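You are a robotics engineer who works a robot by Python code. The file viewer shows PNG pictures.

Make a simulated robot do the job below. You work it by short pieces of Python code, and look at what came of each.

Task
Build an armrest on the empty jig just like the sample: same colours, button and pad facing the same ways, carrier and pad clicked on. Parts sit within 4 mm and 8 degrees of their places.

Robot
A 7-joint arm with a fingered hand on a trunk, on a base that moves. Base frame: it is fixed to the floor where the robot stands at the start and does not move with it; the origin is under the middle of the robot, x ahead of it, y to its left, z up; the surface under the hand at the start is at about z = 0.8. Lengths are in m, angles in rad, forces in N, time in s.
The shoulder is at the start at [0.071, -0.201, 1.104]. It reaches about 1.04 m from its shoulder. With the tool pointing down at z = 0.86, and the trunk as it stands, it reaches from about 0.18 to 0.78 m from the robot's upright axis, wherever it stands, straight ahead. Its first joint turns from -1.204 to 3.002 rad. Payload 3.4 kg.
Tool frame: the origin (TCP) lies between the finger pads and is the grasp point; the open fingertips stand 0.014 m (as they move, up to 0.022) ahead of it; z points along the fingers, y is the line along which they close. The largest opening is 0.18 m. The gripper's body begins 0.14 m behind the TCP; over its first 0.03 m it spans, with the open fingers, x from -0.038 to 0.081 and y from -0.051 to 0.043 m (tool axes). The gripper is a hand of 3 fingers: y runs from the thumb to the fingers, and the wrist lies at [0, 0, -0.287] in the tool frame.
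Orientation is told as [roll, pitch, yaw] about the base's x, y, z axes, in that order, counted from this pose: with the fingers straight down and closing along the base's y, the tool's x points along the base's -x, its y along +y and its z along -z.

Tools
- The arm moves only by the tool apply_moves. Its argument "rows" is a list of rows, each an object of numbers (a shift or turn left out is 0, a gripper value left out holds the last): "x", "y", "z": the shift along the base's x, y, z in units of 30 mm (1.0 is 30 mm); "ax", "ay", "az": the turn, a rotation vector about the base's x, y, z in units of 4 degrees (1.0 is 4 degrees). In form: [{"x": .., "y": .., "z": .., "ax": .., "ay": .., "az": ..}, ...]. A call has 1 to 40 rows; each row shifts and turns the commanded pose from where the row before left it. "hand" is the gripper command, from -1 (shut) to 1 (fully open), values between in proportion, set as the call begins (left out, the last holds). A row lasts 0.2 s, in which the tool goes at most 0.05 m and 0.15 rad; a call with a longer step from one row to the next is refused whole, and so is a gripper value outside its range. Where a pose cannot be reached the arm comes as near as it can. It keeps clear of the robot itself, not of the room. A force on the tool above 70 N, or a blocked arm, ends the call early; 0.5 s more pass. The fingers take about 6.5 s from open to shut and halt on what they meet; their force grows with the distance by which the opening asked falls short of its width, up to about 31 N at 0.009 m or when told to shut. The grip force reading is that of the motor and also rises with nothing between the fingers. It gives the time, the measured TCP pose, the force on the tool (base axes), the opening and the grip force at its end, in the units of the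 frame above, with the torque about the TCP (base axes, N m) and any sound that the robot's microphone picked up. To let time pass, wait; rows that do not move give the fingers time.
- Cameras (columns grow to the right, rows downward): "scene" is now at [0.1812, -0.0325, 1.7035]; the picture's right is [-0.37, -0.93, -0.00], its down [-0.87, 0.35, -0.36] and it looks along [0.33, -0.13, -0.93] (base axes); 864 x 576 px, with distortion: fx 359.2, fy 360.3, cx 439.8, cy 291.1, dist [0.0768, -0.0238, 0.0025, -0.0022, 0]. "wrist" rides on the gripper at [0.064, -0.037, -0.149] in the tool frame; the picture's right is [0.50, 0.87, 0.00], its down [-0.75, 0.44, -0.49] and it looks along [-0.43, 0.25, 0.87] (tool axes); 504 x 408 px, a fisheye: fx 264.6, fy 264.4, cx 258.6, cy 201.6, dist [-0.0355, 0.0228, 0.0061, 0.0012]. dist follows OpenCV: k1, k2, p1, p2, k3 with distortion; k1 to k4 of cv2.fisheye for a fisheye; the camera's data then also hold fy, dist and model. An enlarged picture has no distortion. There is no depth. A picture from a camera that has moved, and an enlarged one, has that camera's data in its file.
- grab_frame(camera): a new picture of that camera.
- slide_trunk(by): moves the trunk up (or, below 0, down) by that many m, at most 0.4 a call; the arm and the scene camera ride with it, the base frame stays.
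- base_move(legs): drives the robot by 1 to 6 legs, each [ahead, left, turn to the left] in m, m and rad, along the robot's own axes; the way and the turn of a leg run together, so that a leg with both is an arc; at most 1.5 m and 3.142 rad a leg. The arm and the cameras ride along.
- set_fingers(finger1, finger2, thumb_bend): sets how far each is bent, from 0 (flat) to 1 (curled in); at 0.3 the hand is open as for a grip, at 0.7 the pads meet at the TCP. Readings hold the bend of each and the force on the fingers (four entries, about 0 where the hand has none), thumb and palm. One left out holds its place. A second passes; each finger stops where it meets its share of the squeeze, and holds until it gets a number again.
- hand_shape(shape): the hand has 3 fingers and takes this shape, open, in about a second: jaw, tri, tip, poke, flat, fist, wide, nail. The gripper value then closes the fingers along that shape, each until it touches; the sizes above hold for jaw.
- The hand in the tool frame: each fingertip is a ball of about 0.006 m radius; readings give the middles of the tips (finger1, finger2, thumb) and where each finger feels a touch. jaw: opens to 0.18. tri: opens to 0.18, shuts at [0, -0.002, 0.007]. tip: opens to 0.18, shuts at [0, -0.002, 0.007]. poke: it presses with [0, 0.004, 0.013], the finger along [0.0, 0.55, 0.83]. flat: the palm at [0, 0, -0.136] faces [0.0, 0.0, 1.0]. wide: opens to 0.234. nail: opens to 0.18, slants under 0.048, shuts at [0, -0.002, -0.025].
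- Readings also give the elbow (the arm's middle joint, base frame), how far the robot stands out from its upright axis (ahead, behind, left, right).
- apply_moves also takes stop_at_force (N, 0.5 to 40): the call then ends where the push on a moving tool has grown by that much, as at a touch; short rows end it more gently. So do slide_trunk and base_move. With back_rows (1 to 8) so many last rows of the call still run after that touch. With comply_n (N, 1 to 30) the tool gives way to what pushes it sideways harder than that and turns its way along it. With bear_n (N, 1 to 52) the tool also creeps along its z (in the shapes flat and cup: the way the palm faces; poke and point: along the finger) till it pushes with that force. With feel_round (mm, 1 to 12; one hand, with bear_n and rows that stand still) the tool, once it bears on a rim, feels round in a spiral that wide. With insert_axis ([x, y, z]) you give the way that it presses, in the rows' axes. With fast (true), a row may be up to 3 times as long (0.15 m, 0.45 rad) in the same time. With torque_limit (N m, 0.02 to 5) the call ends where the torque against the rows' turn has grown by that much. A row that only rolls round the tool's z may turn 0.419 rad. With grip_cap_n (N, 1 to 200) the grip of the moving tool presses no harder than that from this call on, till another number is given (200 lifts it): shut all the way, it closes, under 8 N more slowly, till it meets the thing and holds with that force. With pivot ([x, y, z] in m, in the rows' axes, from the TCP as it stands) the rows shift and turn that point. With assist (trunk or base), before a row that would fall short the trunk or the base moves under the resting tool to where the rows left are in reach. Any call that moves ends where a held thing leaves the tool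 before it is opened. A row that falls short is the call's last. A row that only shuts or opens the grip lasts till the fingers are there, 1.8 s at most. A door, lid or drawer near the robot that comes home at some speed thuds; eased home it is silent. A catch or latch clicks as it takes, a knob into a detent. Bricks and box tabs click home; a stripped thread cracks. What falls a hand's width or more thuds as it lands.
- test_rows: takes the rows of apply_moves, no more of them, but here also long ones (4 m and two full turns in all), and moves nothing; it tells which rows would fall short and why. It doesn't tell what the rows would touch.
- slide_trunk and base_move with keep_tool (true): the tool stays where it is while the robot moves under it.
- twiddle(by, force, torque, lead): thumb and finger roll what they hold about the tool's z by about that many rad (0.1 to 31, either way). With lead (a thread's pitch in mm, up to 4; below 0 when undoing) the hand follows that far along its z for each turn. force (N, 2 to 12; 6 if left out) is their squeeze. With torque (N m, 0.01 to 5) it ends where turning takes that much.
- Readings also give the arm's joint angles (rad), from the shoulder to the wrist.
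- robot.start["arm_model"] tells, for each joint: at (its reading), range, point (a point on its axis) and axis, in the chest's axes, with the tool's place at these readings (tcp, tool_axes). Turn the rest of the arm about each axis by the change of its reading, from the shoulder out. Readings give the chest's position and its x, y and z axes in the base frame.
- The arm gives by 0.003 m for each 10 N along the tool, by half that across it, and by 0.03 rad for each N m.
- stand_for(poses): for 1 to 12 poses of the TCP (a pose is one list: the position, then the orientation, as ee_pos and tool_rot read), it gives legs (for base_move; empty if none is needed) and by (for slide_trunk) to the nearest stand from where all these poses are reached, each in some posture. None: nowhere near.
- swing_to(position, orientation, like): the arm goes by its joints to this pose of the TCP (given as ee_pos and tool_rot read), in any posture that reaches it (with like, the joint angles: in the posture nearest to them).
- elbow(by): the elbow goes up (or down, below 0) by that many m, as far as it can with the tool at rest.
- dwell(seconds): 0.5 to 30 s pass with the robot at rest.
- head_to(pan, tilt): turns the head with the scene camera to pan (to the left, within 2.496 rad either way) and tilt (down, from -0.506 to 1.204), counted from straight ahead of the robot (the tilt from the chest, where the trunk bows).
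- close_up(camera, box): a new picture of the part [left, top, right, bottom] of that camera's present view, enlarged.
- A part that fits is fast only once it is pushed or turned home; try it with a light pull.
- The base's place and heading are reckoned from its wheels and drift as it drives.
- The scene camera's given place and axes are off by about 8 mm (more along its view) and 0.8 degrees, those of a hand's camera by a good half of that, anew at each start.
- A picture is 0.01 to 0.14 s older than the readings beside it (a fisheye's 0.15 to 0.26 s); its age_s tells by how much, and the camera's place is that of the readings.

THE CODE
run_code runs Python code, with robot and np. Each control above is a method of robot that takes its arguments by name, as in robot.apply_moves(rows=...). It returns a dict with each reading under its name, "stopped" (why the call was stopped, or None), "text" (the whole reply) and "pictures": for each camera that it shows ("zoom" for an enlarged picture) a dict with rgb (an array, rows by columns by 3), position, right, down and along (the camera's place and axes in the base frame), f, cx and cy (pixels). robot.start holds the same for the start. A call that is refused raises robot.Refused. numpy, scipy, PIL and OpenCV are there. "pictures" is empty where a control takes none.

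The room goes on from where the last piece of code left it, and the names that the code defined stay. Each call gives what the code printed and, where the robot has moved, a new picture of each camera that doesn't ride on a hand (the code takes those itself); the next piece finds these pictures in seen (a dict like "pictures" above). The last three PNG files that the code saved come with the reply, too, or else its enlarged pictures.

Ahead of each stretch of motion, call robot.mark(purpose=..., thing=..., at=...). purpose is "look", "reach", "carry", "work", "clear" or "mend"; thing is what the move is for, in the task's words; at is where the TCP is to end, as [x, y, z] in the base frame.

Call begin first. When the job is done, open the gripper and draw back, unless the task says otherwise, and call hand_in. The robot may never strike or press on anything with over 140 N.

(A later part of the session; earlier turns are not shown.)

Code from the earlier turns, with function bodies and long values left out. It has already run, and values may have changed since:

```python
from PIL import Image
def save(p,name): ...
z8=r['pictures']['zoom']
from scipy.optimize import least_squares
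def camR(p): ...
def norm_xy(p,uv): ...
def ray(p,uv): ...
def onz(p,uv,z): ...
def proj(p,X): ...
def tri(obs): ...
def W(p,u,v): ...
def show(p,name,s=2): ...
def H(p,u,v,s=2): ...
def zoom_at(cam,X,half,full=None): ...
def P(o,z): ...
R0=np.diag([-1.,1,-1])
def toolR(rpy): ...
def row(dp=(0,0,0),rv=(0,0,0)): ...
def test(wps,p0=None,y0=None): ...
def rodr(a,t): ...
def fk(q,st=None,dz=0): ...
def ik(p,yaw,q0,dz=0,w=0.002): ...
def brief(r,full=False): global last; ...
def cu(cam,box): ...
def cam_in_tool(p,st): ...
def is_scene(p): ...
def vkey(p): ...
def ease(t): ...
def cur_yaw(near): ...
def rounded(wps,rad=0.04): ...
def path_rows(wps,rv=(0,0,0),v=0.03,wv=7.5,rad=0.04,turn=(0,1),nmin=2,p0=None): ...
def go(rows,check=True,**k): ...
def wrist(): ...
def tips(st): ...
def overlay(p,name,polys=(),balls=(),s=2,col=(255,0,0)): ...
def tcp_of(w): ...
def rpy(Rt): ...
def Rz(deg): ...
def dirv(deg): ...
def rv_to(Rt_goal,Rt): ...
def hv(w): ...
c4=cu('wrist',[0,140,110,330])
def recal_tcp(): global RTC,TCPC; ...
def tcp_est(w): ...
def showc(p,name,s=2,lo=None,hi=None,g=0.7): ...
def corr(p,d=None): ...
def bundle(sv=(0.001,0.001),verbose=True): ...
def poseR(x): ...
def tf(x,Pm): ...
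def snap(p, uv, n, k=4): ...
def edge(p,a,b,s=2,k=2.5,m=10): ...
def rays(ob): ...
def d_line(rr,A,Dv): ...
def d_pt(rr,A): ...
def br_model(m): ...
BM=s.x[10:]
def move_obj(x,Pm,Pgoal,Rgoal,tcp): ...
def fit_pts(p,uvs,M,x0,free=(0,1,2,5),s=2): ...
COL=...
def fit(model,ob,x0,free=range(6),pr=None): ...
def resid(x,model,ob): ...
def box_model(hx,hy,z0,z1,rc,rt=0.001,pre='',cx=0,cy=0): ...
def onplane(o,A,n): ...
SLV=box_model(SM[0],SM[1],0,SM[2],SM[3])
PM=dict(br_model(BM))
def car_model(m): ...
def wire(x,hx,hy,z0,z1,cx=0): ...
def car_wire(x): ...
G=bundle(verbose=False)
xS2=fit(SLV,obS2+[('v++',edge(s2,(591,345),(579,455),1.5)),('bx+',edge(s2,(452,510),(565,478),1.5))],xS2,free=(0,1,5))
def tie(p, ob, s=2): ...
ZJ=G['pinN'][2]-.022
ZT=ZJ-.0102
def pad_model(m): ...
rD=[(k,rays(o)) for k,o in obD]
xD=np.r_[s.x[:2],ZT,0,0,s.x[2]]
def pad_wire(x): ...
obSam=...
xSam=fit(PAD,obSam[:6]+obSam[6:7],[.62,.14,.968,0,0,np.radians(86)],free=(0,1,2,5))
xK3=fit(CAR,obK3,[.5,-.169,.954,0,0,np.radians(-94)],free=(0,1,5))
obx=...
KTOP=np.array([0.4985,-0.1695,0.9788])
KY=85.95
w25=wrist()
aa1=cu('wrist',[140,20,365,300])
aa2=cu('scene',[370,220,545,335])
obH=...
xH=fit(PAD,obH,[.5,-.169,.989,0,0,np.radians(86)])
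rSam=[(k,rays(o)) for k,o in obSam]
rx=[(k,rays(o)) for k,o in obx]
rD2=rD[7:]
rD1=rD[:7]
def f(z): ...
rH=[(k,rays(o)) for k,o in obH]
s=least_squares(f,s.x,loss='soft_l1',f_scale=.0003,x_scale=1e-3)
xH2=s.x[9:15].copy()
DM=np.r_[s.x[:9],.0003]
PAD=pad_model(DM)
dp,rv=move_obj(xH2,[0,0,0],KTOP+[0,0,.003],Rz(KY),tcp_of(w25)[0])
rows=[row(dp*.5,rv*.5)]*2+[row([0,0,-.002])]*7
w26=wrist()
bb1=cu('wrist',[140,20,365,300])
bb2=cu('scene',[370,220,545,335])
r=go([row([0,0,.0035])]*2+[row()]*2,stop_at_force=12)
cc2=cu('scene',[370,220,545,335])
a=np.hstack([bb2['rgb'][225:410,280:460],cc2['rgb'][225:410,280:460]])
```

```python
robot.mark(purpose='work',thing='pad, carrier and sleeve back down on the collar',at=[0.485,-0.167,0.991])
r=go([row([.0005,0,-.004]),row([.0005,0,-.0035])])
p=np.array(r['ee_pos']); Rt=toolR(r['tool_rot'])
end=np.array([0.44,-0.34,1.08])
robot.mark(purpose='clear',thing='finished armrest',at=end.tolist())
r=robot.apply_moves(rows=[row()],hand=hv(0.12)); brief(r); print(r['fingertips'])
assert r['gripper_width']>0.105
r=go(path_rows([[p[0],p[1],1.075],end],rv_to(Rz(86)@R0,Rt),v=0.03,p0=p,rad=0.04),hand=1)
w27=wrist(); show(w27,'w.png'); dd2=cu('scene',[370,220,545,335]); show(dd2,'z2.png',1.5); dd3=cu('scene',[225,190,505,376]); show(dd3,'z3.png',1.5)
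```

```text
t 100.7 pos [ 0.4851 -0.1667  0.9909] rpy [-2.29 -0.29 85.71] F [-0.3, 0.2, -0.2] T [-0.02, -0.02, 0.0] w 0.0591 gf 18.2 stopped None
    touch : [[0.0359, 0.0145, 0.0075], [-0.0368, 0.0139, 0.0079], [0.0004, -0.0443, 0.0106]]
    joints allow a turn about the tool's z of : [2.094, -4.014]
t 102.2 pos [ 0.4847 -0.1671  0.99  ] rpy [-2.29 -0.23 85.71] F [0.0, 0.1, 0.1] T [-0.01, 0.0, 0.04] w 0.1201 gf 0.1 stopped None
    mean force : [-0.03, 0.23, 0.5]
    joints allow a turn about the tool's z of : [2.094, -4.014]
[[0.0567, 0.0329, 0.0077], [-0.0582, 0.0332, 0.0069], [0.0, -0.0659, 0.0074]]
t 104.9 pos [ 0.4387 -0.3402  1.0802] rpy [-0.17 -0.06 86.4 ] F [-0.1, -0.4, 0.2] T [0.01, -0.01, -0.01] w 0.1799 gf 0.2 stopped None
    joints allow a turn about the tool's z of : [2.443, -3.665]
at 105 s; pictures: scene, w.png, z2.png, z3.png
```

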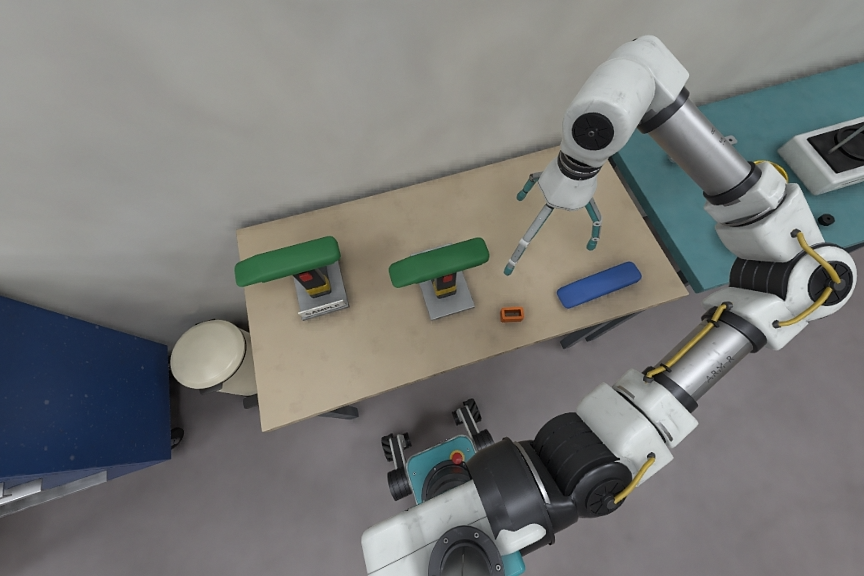

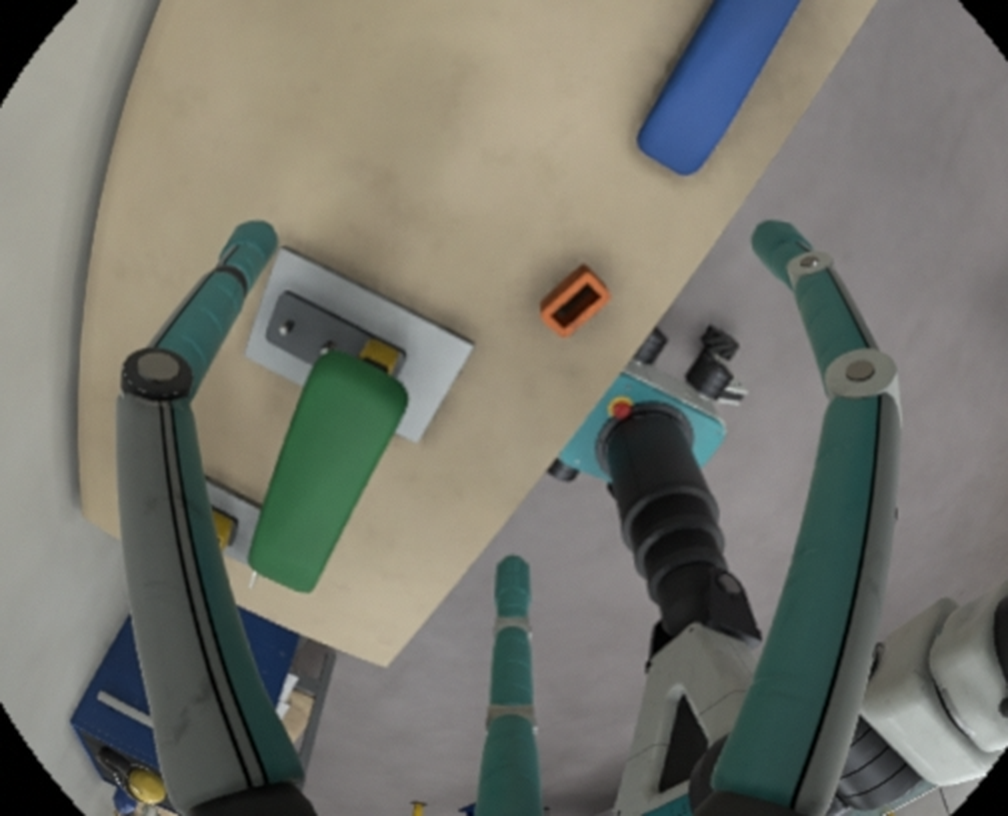

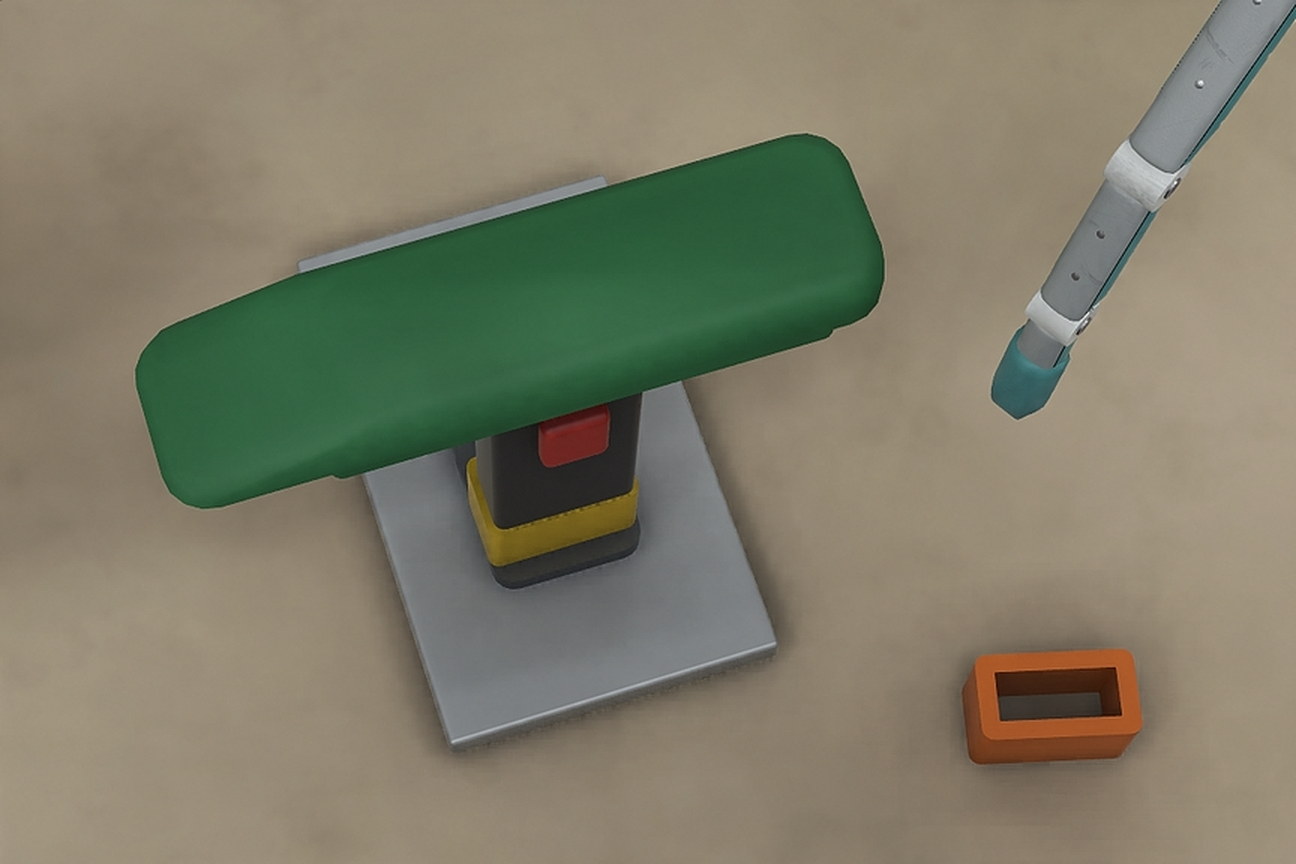

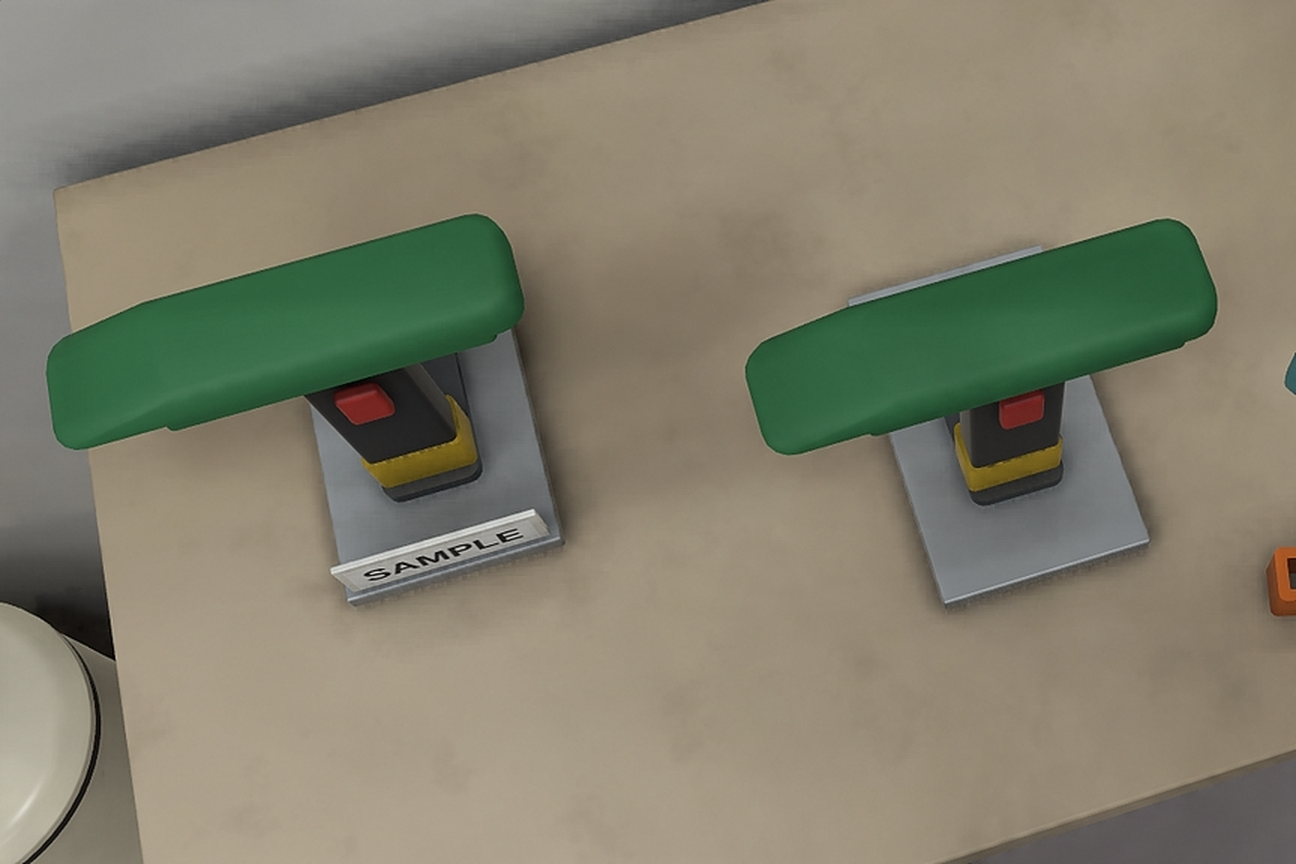

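```python
tie(dd2,[(n,H(dd2,*uv,1.5)) for n,uv in dict(o1=(994.5,673),o2=(1116,667.5),o3=(1121.5,715.5),o4=(1000,721),jNR=(777,643),jNL=(449,744.5),jFL=(298,263),jFR=(603,176.5)).items()])
tie(w27,[(n,H(w27,*uv)) for n,uv in dict(pinF=(283.5,330.5),jFR=(283,247),jNR=(474,346),jNL=(417,443),jFL=(245,355)).items()])
nom=G['pinN']-BM[3]*dirv(-3.75); print('nominal axis',nom[:2])
xF=fit(PAD,[('ty-',edge(dd2,(615,184),(780,138),1.5)),('ty-',edge(dd2,(315,268),(590,191),1.5)),('tx-',edge(dd2,(850,165),(877,235),1.5)),('nx',edge(dd2,(139,398),(160,472),1.5)),('by+',edge(dd2,(230,504),(325,476),1.5)),('sby+',edge(dd2,(360,473),(815,340),1.5)),('sc++',[H(dd2,337,478,1.5)]),('sc-+',[H(dd2,831,334,1.5)]),
  ('ty+',edge(w27,(395,431),(345,527),m=2)),('by-',edge(w27,(302,390),(260,515),m=2))],[.499,-.169,.9718,0,0,np.radians(86)],free=(0,1,2,5))
xSf=fit(SLV,[('v++',edge(dd2,(642,400),(634,475),1.5)),('bx+',edge(dd2,(515,527),(620,496),1.5)),('v--',edge(dd2,(476,443),(477,457),1.5))],xS2,free=(0,1,5))
xCf=fit(COL,[('Rb',edge(dd2,(510,564),(625,530),1.5)),('Bt',edge(dd2,(468,475),(470,482),1.5,0)),('Ft',edge(dd2,(637,480),(638,485),1.5,0))],[.5,-.169,.8193,0,0,np.radians(-94)],free=(0,1,5))
xBf=fit(PM,[('Bb',edge(dd2,(525,587),(625,558),1.5)),('R',edge(dd2,(638,521),(640,528),1.5,0))],[.5,-.169,ZJ,0,0,np.radians(-4)],free=(0,1,5))
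for n,x_ in [('bracket',xBf),('collar',xCf),('sleeve',xSf),('pad',xF)]: print(n,'off (mm)',np.round((x_[:2]-nom[:2])*1000,1),'turn',round((np.degrees(x_[5])+3.75+45)%90-45,1))
print('pad height',xF[2],'sample',s.x[26])
```

```text
tie [ 0.   0.   0.1 -0.   0.1  0. ] 1.2
tie [-0.7  2.5  0.3 -1.1 -0.2 -0.7] 8.2
nominal axis [ 0.4998 -0.1692]
fit [ 0.4996 -0.1689  0.9698] [ 0.    0.   86.11] res [-0.1 -0.1 -0.1 -0.   0.1  0.3  0.  -0.  -0.2 -0.1  0.1  0.1 -0.   0.2 -0.  -0.2  0.2 -0.1 -0.5  0.  -0.4 -0.8]
fit [ 0.4991 -0.1687  0.8493] [  0.   0. 176.] res [-0.2 -0.   0.  -0.  -0.  -0.1]
fit [ 0.5001 -0.168   0.8193] [  0.     0.   -93.41] res [ 0.  -0.   0.   0.1 -0.1  0. ]
fit [ 0.5001 -0.1684  0.8106] [ 0.    0.   -3.98] res [ 0. -0. -0.  0.]
bracket off (mm) [0.3 0.7] turn -0.2
collar off (mm) [0.3 1.1] turn 0.3
sleeve off (mm) [-0.7  0.4] turn -0.3
pad off (mm) [-0.1  0.2] turn -0.1
pad height 0.9697580478329186 sample 0.9717710071425163
at 105 s; pictures: none, as the robot has not moved
```

Request:
hand_in()

```text
Handed in.
```

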